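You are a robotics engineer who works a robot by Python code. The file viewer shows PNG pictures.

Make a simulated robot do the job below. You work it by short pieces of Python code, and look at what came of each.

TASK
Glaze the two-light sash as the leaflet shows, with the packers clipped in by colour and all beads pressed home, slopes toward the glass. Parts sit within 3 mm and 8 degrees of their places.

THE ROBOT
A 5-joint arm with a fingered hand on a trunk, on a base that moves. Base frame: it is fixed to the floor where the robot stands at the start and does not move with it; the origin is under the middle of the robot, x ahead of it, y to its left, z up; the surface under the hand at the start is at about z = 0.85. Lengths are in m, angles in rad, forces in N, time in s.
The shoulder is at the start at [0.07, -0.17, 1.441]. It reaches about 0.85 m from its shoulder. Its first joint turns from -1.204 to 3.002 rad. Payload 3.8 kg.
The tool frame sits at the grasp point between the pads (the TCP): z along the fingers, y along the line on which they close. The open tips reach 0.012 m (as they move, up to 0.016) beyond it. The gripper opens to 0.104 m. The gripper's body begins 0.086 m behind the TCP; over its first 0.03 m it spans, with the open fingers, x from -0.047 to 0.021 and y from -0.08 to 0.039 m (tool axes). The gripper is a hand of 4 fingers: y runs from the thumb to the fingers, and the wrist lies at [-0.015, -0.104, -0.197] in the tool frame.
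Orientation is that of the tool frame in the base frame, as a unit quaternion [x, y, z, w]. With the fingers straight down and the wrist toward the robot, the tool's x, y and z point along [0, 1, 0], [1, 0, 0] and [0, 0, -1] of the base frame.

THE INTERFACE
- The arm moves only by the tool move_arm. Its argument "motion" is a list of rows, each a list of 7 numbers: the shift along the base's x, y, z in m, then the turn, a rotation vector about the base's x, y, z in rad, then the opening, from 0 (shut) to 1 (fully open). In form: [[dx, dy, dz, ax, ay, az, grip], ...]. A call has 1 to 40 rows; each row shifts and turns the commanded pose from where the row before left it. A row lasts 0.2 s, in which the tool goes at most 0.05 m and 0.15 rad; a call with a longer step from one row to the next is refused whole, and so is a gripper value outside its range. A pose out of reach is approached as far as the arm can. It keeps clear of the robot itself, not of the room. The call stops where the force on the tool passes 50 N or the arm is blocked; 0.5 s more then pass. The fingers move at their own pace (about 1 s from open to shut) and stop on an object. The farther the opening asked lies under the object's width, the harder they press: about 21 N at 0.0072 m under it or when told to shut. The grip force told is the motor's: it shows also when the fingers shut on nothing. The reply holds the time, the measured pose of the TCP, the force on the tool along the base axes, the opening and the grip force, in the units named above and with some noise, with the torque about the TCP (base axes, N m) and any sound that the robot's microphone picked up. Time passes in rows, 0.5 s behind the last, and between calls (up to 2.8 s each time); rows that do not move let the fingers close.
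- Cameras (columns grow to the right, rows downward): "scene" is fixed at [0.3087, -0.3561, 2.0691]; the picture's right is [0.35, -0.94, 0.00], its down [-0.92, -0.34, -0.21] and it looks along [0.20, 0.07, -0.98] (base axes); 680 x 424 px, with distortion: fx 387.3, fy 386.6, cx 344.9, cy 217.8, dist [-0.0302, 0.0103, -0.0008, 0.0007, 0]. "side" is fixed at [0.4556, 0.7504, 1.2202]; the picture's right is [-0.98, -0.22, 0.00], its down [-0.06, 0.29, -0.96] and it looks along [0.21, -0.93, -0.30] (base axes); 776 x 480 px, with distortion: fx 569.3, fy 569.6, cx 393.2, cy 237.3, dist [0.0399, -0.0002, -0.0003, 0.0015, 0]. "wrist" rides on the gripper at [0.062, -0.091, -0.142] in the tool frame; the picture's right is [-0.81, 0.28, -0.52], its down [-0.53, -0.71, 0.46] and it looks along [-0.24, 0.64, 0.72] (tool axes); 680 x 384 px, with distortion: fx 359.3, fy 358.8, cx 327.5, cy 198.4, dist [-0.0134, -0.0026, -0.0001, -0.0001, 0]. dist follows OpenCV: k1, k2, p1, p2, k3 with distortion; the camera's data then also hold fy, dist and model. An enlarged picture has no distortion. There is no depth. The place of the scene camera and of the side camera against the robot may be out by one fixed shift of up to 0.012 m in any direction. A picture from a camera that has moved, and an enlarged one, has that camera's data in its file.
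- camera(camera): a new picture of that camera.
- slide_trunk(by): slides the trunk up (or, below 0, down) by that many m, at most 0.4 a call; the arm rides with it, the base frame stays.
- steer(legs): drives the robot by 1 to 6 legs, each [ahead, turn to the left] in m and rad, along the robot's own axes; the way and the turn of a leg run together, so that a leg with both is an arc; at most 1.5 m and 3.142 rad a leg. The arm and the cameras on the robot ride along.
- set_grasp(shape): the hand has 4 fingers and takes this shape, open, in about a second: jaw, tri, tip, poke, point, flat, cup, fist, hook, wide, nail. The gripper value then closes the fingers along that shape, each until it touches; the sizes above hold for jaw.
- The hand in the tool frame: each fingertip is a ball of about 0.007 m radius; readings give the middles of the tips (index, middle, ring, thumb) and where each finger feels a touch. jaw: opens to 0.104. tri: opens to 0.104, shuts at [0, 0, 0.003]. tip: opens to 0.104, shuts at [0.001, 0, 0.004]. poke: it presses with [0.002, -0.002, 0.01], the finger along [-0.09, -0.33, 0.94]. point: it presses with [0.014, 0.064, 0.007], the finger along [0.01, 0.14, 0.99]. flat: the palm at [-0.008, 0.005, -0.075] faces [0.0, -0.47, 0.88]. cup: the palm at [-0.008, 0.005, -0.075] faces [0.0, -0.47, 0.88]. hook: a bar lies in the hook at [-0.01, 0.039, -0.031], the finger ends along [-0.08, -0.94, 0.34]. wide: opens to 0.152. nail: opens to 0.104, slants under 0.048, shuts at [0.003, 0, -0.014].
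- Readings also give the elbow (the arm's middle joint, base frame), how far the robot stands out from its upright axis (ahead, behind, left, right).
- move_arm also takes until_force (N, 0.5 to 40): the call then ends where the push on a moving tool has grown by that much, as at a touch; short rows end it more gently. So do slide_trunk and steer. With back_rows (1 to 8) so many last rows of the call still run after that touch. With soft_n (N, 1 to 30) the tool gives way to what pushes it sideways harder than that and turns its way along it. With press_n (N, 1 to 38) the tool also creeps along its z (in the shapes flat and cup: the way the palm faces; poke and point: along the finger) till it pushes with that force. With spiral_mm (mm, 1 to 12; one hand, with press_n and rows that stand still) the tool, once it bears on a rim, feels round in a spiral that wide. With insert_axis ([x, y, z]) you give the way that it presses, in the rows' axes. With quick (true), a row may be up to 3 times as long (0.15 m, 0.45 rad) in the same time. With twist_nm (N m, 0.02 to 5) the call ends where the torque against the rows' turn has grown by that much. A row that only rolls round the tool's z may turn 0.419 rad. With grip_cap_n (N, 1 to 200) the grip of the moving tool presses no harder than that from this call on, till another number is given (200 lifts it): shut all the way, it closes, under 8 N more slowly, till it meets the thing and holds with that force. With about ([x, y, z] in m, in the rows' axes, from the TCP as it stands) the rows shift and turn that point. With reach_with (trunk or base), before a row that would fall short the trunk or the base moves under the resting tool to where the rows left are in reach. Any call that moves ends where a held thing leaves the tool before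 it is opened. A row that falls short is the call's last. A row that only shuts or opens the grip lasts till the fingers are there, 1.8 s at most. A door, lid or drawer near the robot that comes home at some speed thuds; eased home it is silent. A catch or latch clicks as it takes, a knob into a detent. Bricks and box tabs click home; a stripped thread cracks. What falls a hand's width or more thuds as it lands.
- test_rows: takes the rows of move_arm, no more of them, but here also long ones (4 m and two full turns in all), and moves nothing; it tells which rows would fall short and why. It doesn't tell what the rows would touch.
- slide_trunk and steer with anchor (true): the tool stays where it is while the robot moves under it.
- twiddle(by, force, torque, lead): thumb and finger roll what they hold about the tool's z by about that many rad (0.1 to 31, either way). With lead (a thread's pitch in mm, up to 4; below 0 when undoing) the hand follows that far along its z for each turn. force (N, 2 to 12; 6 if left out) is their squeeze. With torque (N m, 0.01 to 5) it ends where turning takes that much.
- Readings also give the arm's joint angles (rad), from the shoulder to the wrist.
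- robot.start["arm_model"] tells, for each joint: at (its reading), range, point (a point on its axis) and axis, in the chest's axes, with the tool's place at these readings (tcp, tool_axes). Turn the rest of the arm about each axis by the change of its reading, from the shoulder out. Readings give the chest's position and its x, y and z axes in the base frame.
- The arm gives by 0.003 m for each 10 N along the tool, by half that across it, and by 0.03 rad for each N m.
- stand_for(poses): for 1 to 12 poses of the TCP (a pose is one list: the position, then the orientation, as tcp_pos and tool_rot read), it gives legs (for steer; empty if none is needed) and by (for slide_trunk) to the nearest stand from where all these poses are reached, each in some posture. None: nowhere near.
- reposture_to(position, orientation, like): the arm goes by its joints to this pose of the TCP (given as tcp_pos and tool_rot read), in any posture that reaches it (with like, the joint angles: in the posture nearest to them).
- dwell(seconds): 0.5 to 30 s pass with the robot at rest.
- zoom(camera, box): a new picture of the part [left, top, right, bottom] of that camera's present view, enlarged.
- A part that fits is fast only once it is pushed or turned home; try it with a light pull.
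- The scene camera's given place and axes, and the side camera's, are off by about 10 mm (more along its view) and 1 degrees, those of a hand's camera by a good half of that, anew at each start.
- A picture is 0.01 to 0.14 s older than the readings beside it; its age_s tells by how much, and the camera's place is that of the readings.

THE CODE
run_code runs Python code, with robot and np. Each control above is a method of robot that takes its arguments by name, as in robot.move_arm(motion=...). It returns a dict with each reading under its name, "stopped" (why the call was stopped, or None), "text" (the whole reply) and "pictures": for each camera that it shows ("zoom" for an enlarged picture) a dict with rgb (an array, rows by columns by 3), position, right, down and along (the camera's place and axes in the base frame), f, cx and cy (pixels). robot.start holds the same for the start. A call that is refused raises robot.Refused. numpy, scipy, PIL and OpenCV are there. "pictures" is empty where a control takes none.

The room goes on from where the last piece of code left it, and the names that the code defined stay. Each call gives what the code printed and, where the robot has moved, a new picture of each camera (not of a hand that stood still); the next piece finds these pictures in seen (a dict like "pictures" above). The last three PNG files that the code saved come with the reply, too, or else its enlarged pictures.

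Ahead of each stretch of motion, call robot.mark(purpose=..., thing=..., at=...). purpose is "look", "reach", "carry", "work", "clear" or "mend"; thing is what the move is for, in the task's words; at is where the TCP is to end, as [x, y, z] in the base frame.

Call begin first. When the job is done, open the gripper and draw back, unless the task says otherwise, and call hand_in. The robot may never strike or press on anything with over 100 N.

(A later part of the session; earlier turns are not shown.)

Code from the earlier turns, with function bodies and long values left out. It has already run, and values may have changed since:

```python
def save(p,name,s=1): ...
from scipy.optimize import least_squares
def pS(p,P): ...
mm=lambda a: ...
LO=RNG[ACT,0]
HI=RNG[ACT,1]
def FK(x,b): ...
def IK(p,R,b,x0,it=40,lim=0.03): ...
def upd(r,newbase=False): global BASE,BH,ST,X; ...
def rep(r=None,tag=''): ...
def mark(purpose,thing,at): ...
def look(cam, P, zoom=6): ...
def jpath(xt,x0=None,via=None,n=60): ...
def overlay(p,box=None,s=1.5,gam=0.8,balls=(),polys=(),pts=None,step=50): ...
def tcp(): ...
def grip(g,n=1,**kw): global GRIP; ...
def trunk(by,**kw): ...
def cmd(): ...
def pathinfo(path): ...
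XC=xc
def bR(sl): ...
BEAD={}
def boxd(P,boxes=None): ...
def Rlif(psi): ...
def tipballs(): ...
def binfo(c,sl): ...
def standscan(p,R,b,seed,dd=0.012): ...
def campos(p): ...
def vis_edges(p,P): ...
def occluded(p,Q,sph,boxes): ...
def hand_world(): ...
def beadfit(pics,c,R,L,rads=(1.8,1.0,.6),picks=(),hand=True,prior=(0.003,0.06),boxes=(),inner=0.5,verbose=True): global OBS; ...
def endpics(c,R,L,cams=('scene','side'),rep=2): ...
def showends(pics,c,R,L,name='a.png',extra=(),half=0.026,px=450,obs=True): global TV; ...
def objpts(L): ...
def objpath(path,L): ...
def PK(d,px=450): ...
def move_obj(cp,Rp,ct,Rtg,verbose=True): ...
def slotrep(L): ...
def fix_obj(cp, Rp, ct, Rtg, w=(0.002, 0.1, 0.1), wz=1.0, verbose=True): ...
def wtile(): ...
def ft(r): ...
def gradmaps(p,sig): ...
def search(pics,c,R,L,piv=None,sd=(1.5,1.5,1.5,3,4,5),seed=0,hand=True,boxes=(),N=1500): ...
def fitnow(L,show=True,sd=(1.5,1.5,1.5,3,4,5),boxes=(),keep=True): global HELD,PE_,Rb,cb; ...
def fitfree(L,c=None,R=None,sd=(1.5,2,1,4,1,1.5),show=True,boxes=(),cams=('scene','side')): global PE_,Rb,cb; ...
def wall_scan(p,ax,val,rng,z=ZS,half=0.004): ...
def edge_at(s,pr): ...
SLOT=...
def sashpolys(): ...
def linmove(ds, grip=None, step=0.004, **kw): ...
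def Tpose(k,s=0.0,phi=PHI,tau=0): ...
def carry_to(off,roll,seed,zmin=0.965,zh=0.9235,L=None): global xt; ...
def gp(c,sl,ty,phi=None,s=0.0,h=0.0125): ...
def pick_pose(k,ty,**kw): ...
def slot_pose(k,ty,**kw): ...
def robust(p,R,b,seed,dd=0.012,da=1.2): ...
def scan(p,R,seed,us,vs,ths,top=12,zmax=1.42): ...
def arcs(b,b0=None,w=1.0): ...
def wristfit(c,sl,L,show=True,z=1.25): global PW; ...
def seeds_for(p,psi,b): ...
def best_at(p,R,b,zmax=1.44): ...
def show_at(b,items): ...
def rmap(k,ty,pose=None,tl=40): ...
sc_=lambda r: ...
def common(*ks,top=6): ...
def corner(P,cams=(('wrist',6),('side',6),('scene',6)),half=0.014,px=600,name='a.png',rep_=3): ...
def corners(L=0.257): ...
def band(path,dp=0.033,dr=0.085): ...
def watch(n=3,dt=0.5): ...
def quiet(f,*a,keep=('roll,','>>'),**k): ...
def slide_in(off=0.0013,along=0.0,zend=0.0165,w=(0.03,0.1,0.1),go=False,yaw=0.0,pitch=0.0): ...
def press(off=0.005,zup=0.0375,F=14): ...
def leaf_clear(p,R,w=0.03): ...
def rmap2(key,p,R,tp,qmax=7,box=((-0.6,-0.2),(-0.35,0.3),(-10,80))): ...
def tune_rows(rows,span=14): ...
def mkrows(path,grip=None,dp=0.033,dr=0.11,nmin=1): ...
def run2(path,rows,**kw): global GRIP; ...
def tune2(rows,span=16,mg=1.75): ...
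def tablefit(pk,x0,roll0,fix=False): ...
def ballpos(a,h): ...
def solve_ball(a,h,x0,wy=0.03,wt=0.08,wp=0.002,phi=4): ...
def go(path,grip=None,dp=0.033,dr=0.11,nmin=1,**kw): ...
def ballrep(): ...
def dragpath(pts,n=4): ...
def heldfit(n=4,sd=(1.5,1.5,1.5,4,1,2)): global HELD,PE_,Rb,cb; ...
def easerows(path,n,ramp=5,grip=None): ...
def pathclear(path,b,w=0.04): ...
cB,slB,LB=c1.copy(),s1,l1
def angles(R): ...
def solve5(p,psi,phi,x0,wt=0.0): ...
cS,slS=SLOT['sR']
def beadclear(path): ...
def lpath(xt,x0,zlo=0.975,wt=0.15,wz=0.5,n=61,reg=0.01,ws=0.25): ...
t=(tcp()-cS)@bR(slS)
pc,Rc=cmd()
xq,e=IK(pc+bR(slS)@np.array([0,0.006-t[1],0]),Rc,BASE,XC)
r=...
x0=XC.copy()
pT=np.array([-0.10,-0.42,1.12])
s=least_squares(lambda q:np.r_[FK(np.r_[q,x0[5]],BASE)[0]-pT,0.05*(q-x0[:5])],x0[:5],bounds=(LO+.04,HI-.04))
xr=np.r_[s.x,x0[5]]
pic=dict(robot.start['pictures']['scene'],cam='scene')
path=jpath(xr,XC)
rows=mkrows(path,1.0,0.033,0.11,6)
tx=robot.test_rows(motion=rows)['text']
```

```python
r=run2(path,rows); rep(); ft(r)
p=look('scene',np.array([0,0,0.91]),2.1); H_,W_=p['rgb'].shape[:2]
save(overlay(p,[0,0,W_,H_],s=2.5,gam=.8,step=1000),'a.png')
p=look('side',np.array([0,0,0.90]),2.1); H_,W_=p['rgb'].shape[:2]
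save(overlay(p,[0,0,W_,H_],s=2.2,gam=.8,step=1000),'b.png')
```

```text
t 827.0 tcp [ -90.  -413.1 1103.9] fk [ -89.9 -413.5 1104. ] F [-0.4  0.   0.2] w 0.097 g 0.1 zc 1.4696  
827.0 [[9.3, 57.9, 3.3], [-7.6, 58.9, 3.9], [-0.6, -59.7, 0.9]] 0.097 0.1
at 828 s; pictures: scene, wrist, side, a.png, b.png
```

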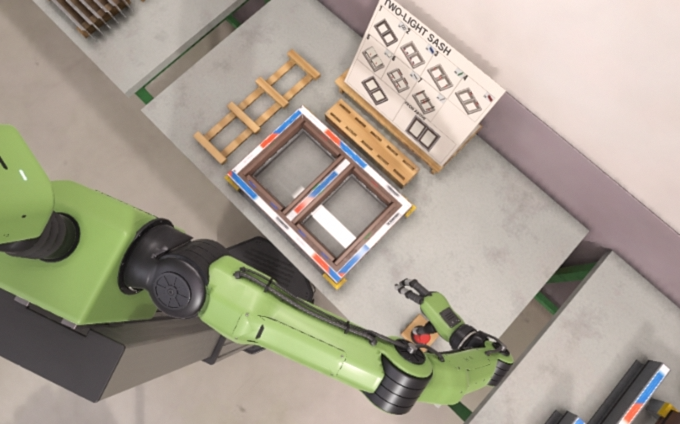

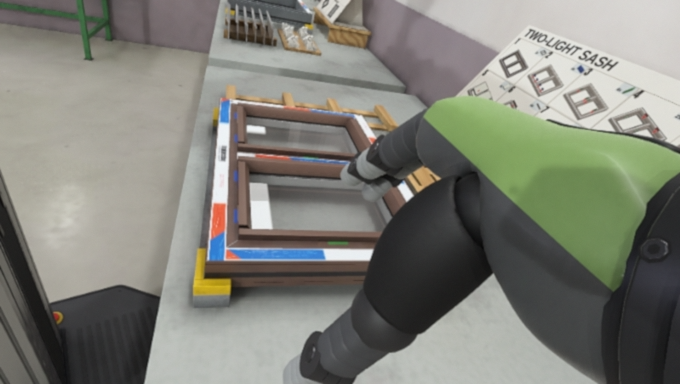

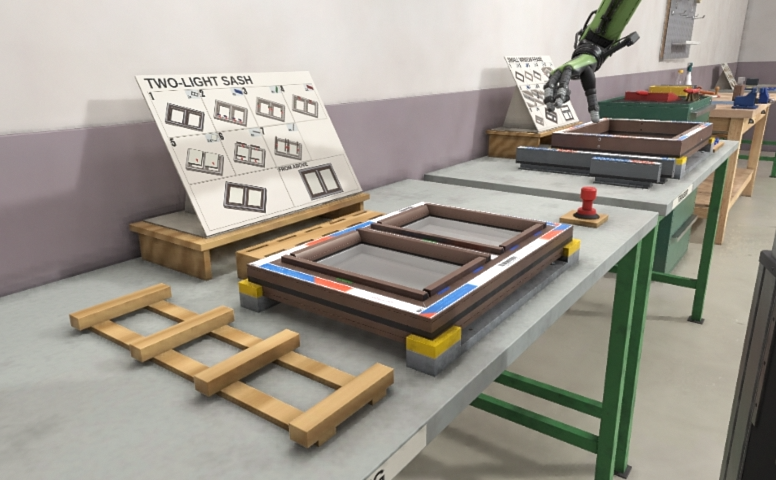

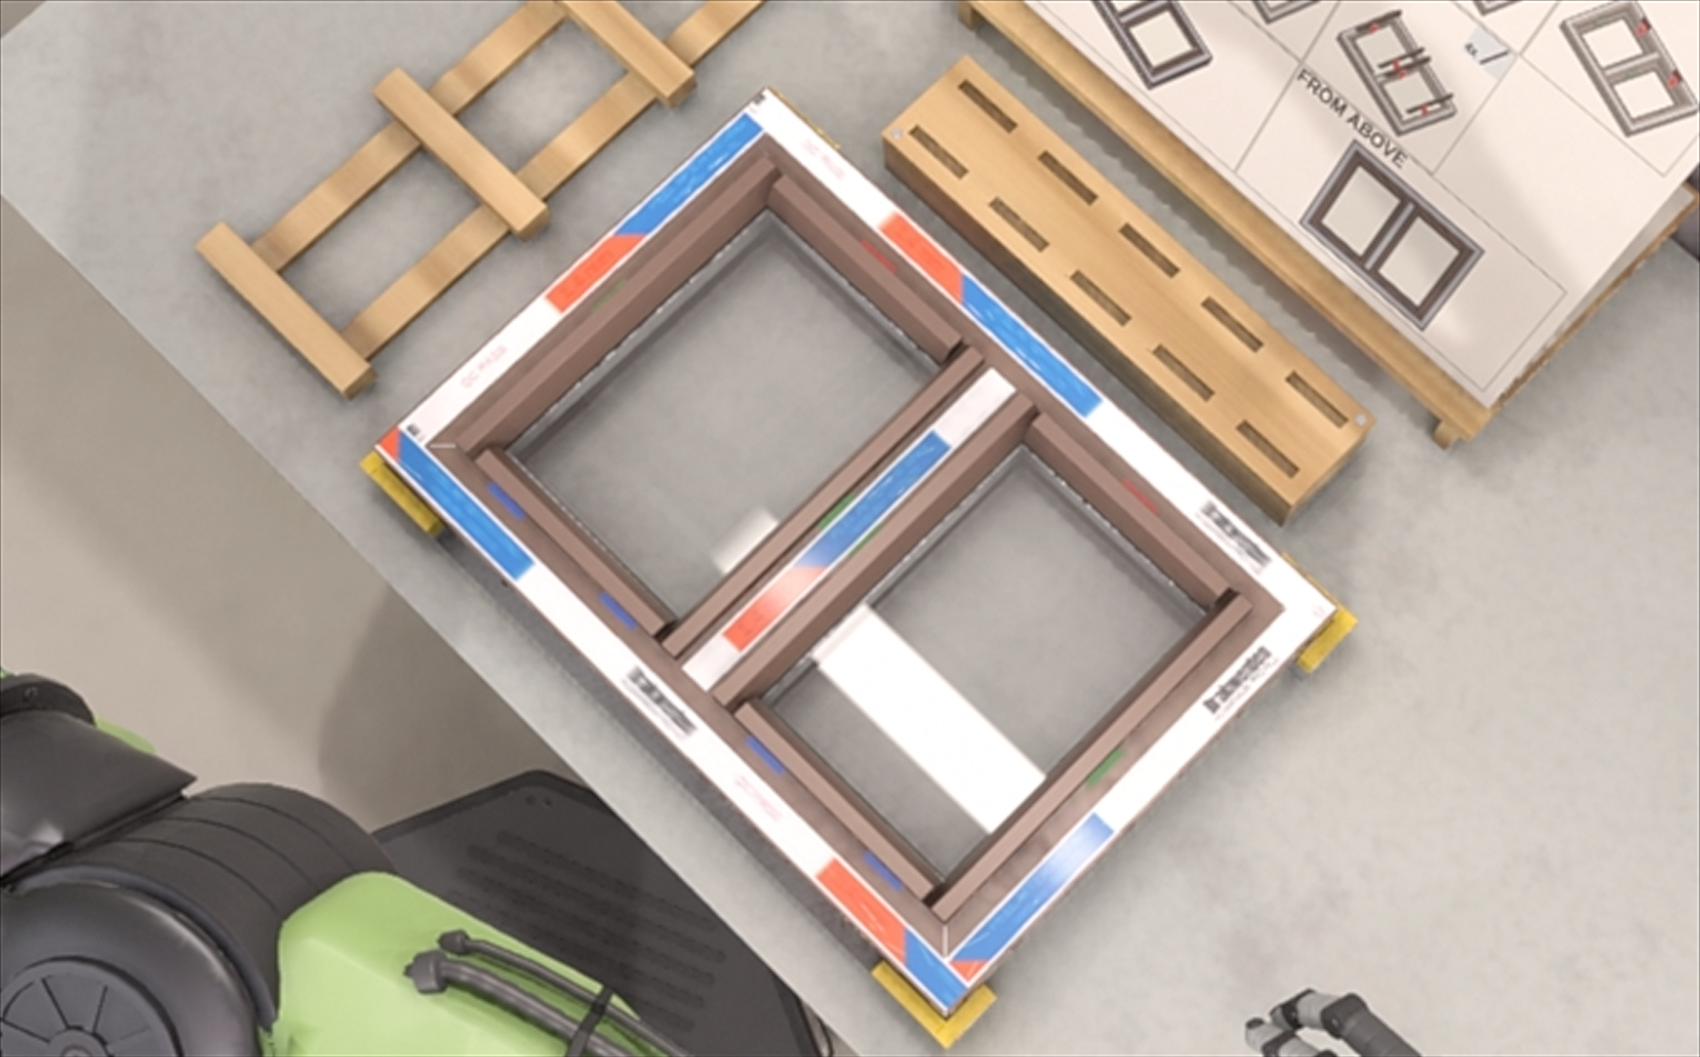

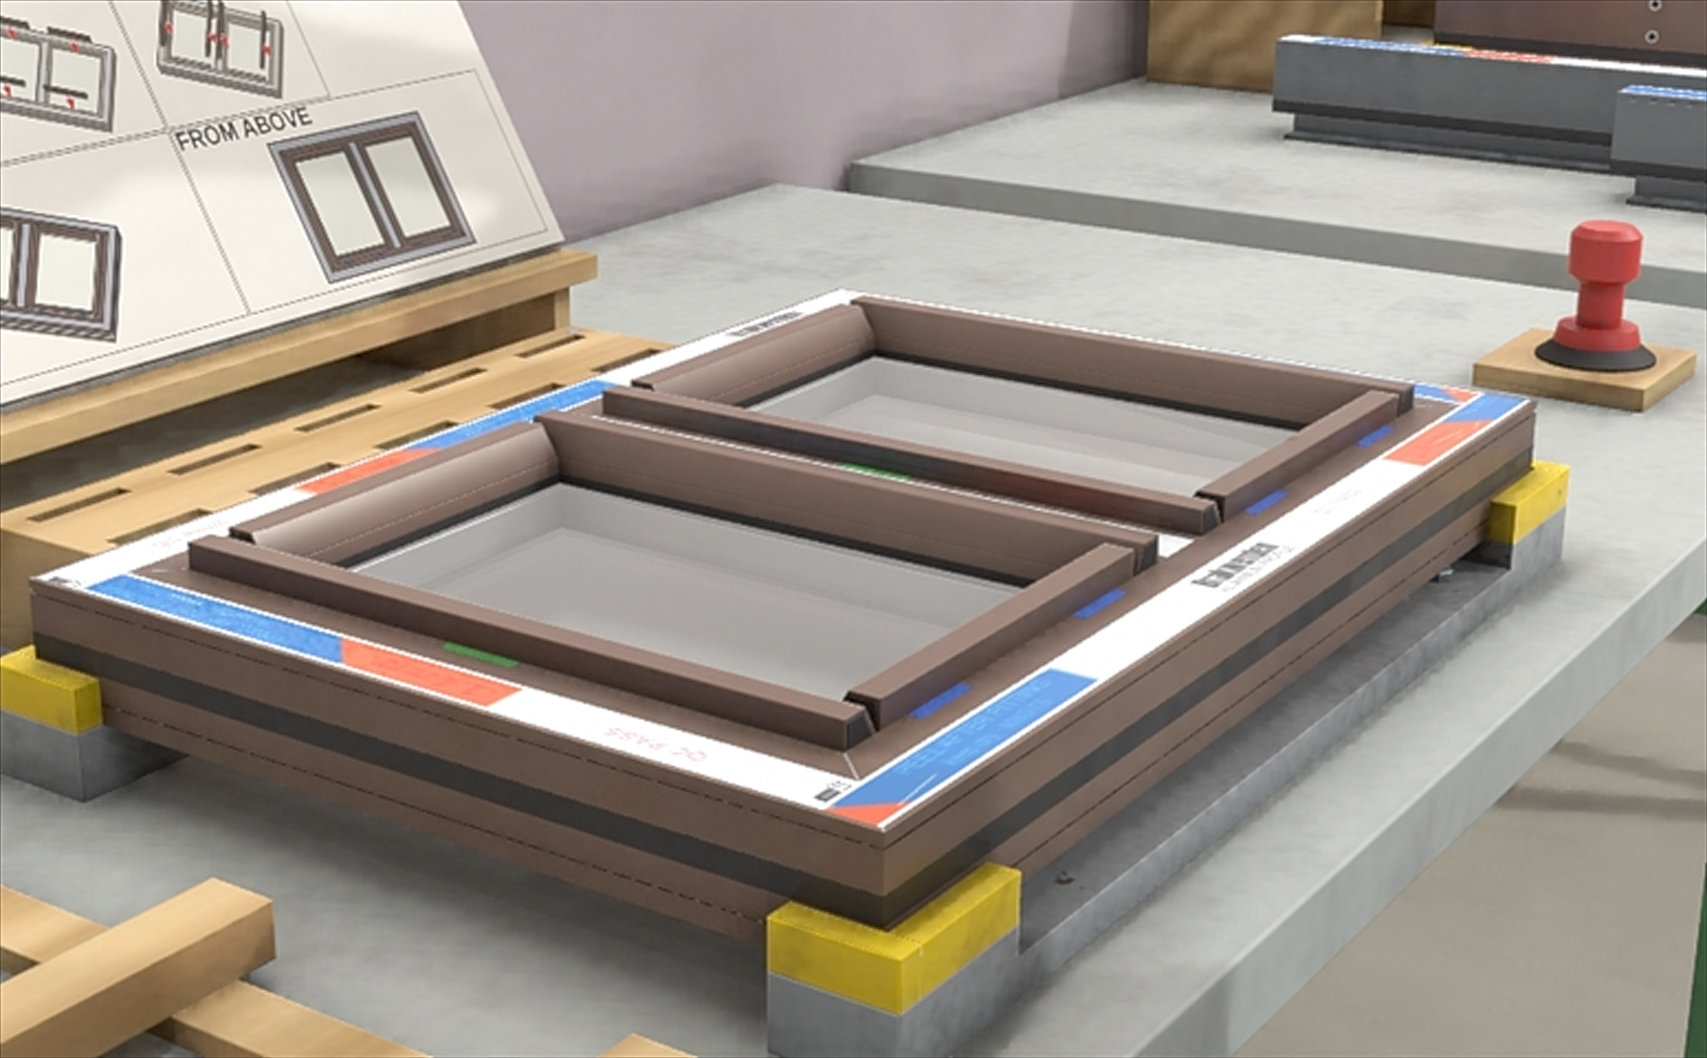

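```python
print({k:round(v[2],4) for k,v in BEAD.items()})
Ls=float(np.median([v[2] for v in BEAD.values() if v[2]<0.2]))
for k in SLOT:
    cS,slS=SLOT[k]; L=0.257 if k[0] in 'ms' else Ls
    print(k,end=' ')
    quiet(fitfree,L,c=cS+bR(slS)@[0,0.0005,0.0],sd=(.7,.7,1,1.5,.5,.4),show=False)
p=look('side',np.array([0.39,0,1.06]),3.0); H_,W_=p['rgb'].shape[:2]
save(overlay(p,[0,0,W_,H_],s=2,gam=1.0,step=1000),'a.png')
```

```text
{'L1': np.float64(0.2569), 'L2': np.float64(0.257), 'S2': np.float64(0.1512), 'L3': np.float64(0.2573), 'S1': np.float64(0.1517), 'L4': np.float64(0.2572), 'S3': np.float64(0.1516), 'S4': np.float64(0.1516)}
nL roll,pitch,yaw [ 3.79 -0.21 -0.1 ] back foot ends (along,off wall,up) [[-75.6, 1.6, 0.5], [76.0, 1.3, 1.0]] centre [0.2 1.4 0.7]
nR roll,pitch,yaw [ 1.24 -0.07 -0.03] back foot ends (along,off wall,up) [[-75.9, 0.5, 1.0], [75.7, 0.4, 1.2]] centre [-0.1  0.4  1.1]
fL roll,pitch,yaw [-1.72 -0.02  0.07] back foot ends (along,off wall,up) [[-75.8, 0.3, 1.2], [75.8, 0.5, 1.3]] centre [0.  0.4 1.2]
fR roll,pitch,yaw [-2.46  0.06 -0.01] back foot ends (along,off wall,up) [[-75.8, 0.5, 1.6], [75.8, 0.4, 1.4]] centre [-0.   0.5  1.5]
sL roll,pitch,yaw [-2.34  0.08 -0.  ] back foot ends (along,off wall,up) [[-128.2, -0.1, 1.3], [128.8, -0.2, 0.9]] centre [ 0.3 -0.2  1.1]
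mL roll,pitch,yaw [-2.18  0.   -0.  ] back foot ends (along,off wall,up) [[-129.2, -0.5, 1.5], [127.8, -0.5, 1.5]] centre [-0.7 -0.5  1.5]
mR roll,pitch,yaw [-2.45  0.06 -0.  ] back foot ends (along,off wall,up) [[-128.3, 0.2, 1.2], [128.7, 0.2, 0.9]] centre [0.2 0.2 1. ]
sR roll,pitch,yaw [ 0.6  -0.01  0.15] back foot ends (along,off wall,up) [[-129.3, 1.0, 1.2], [127.7, 1.7, 1.2]] centre [-0.8  1.4  1.2]
at 848 s; pictures: a.png
```

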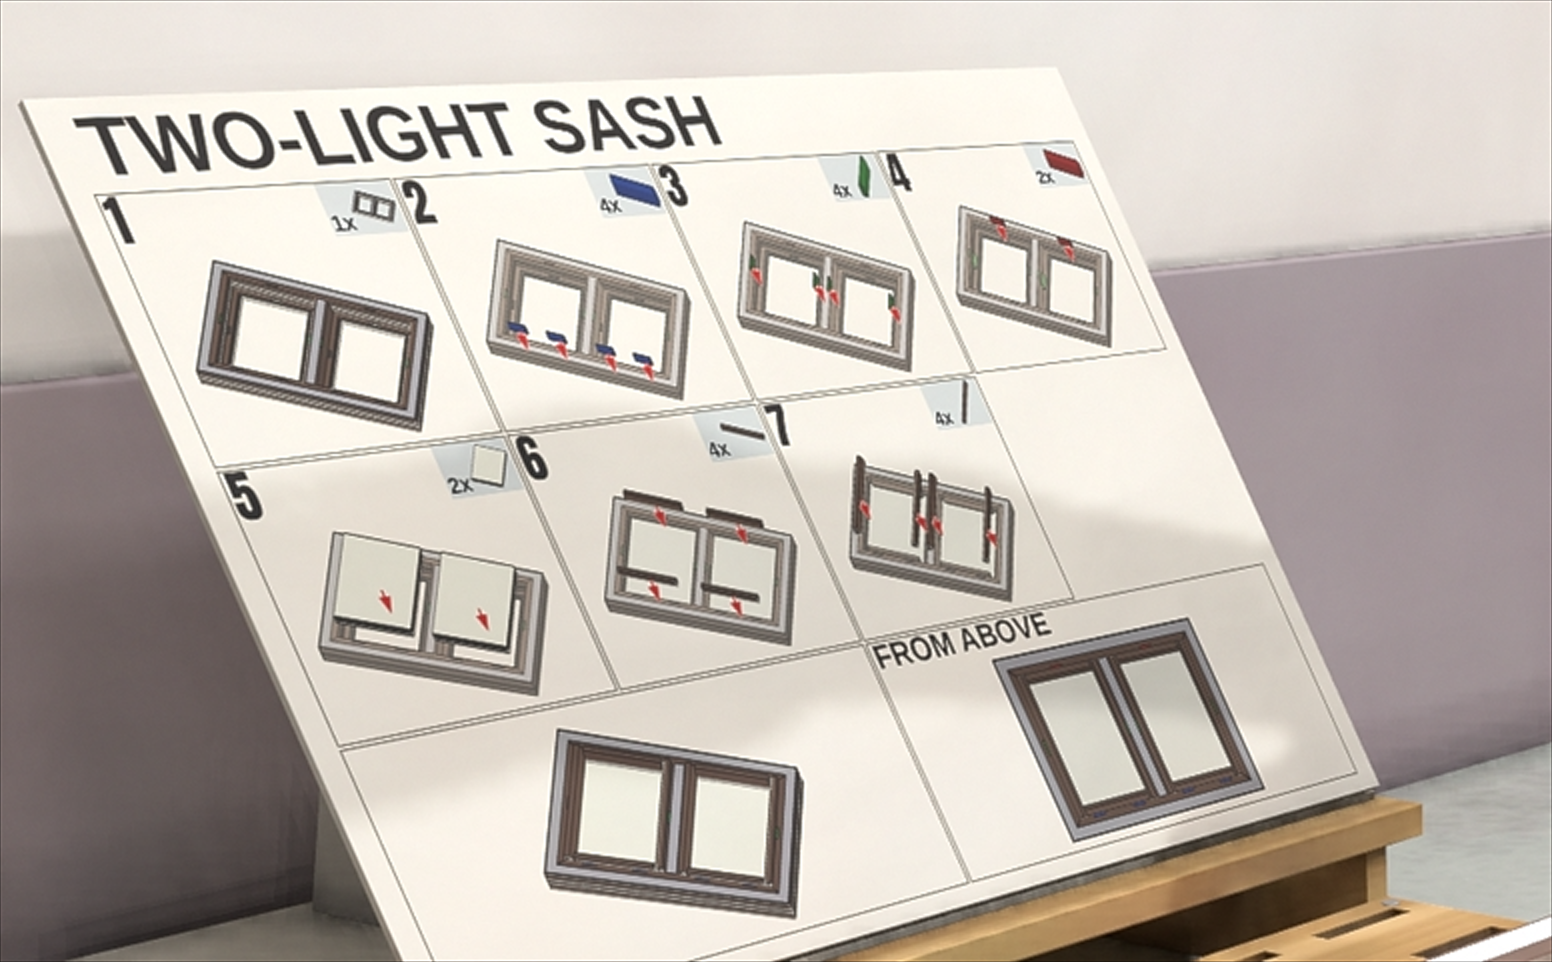

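Request:
hand_in()

```text
Handed in.
```

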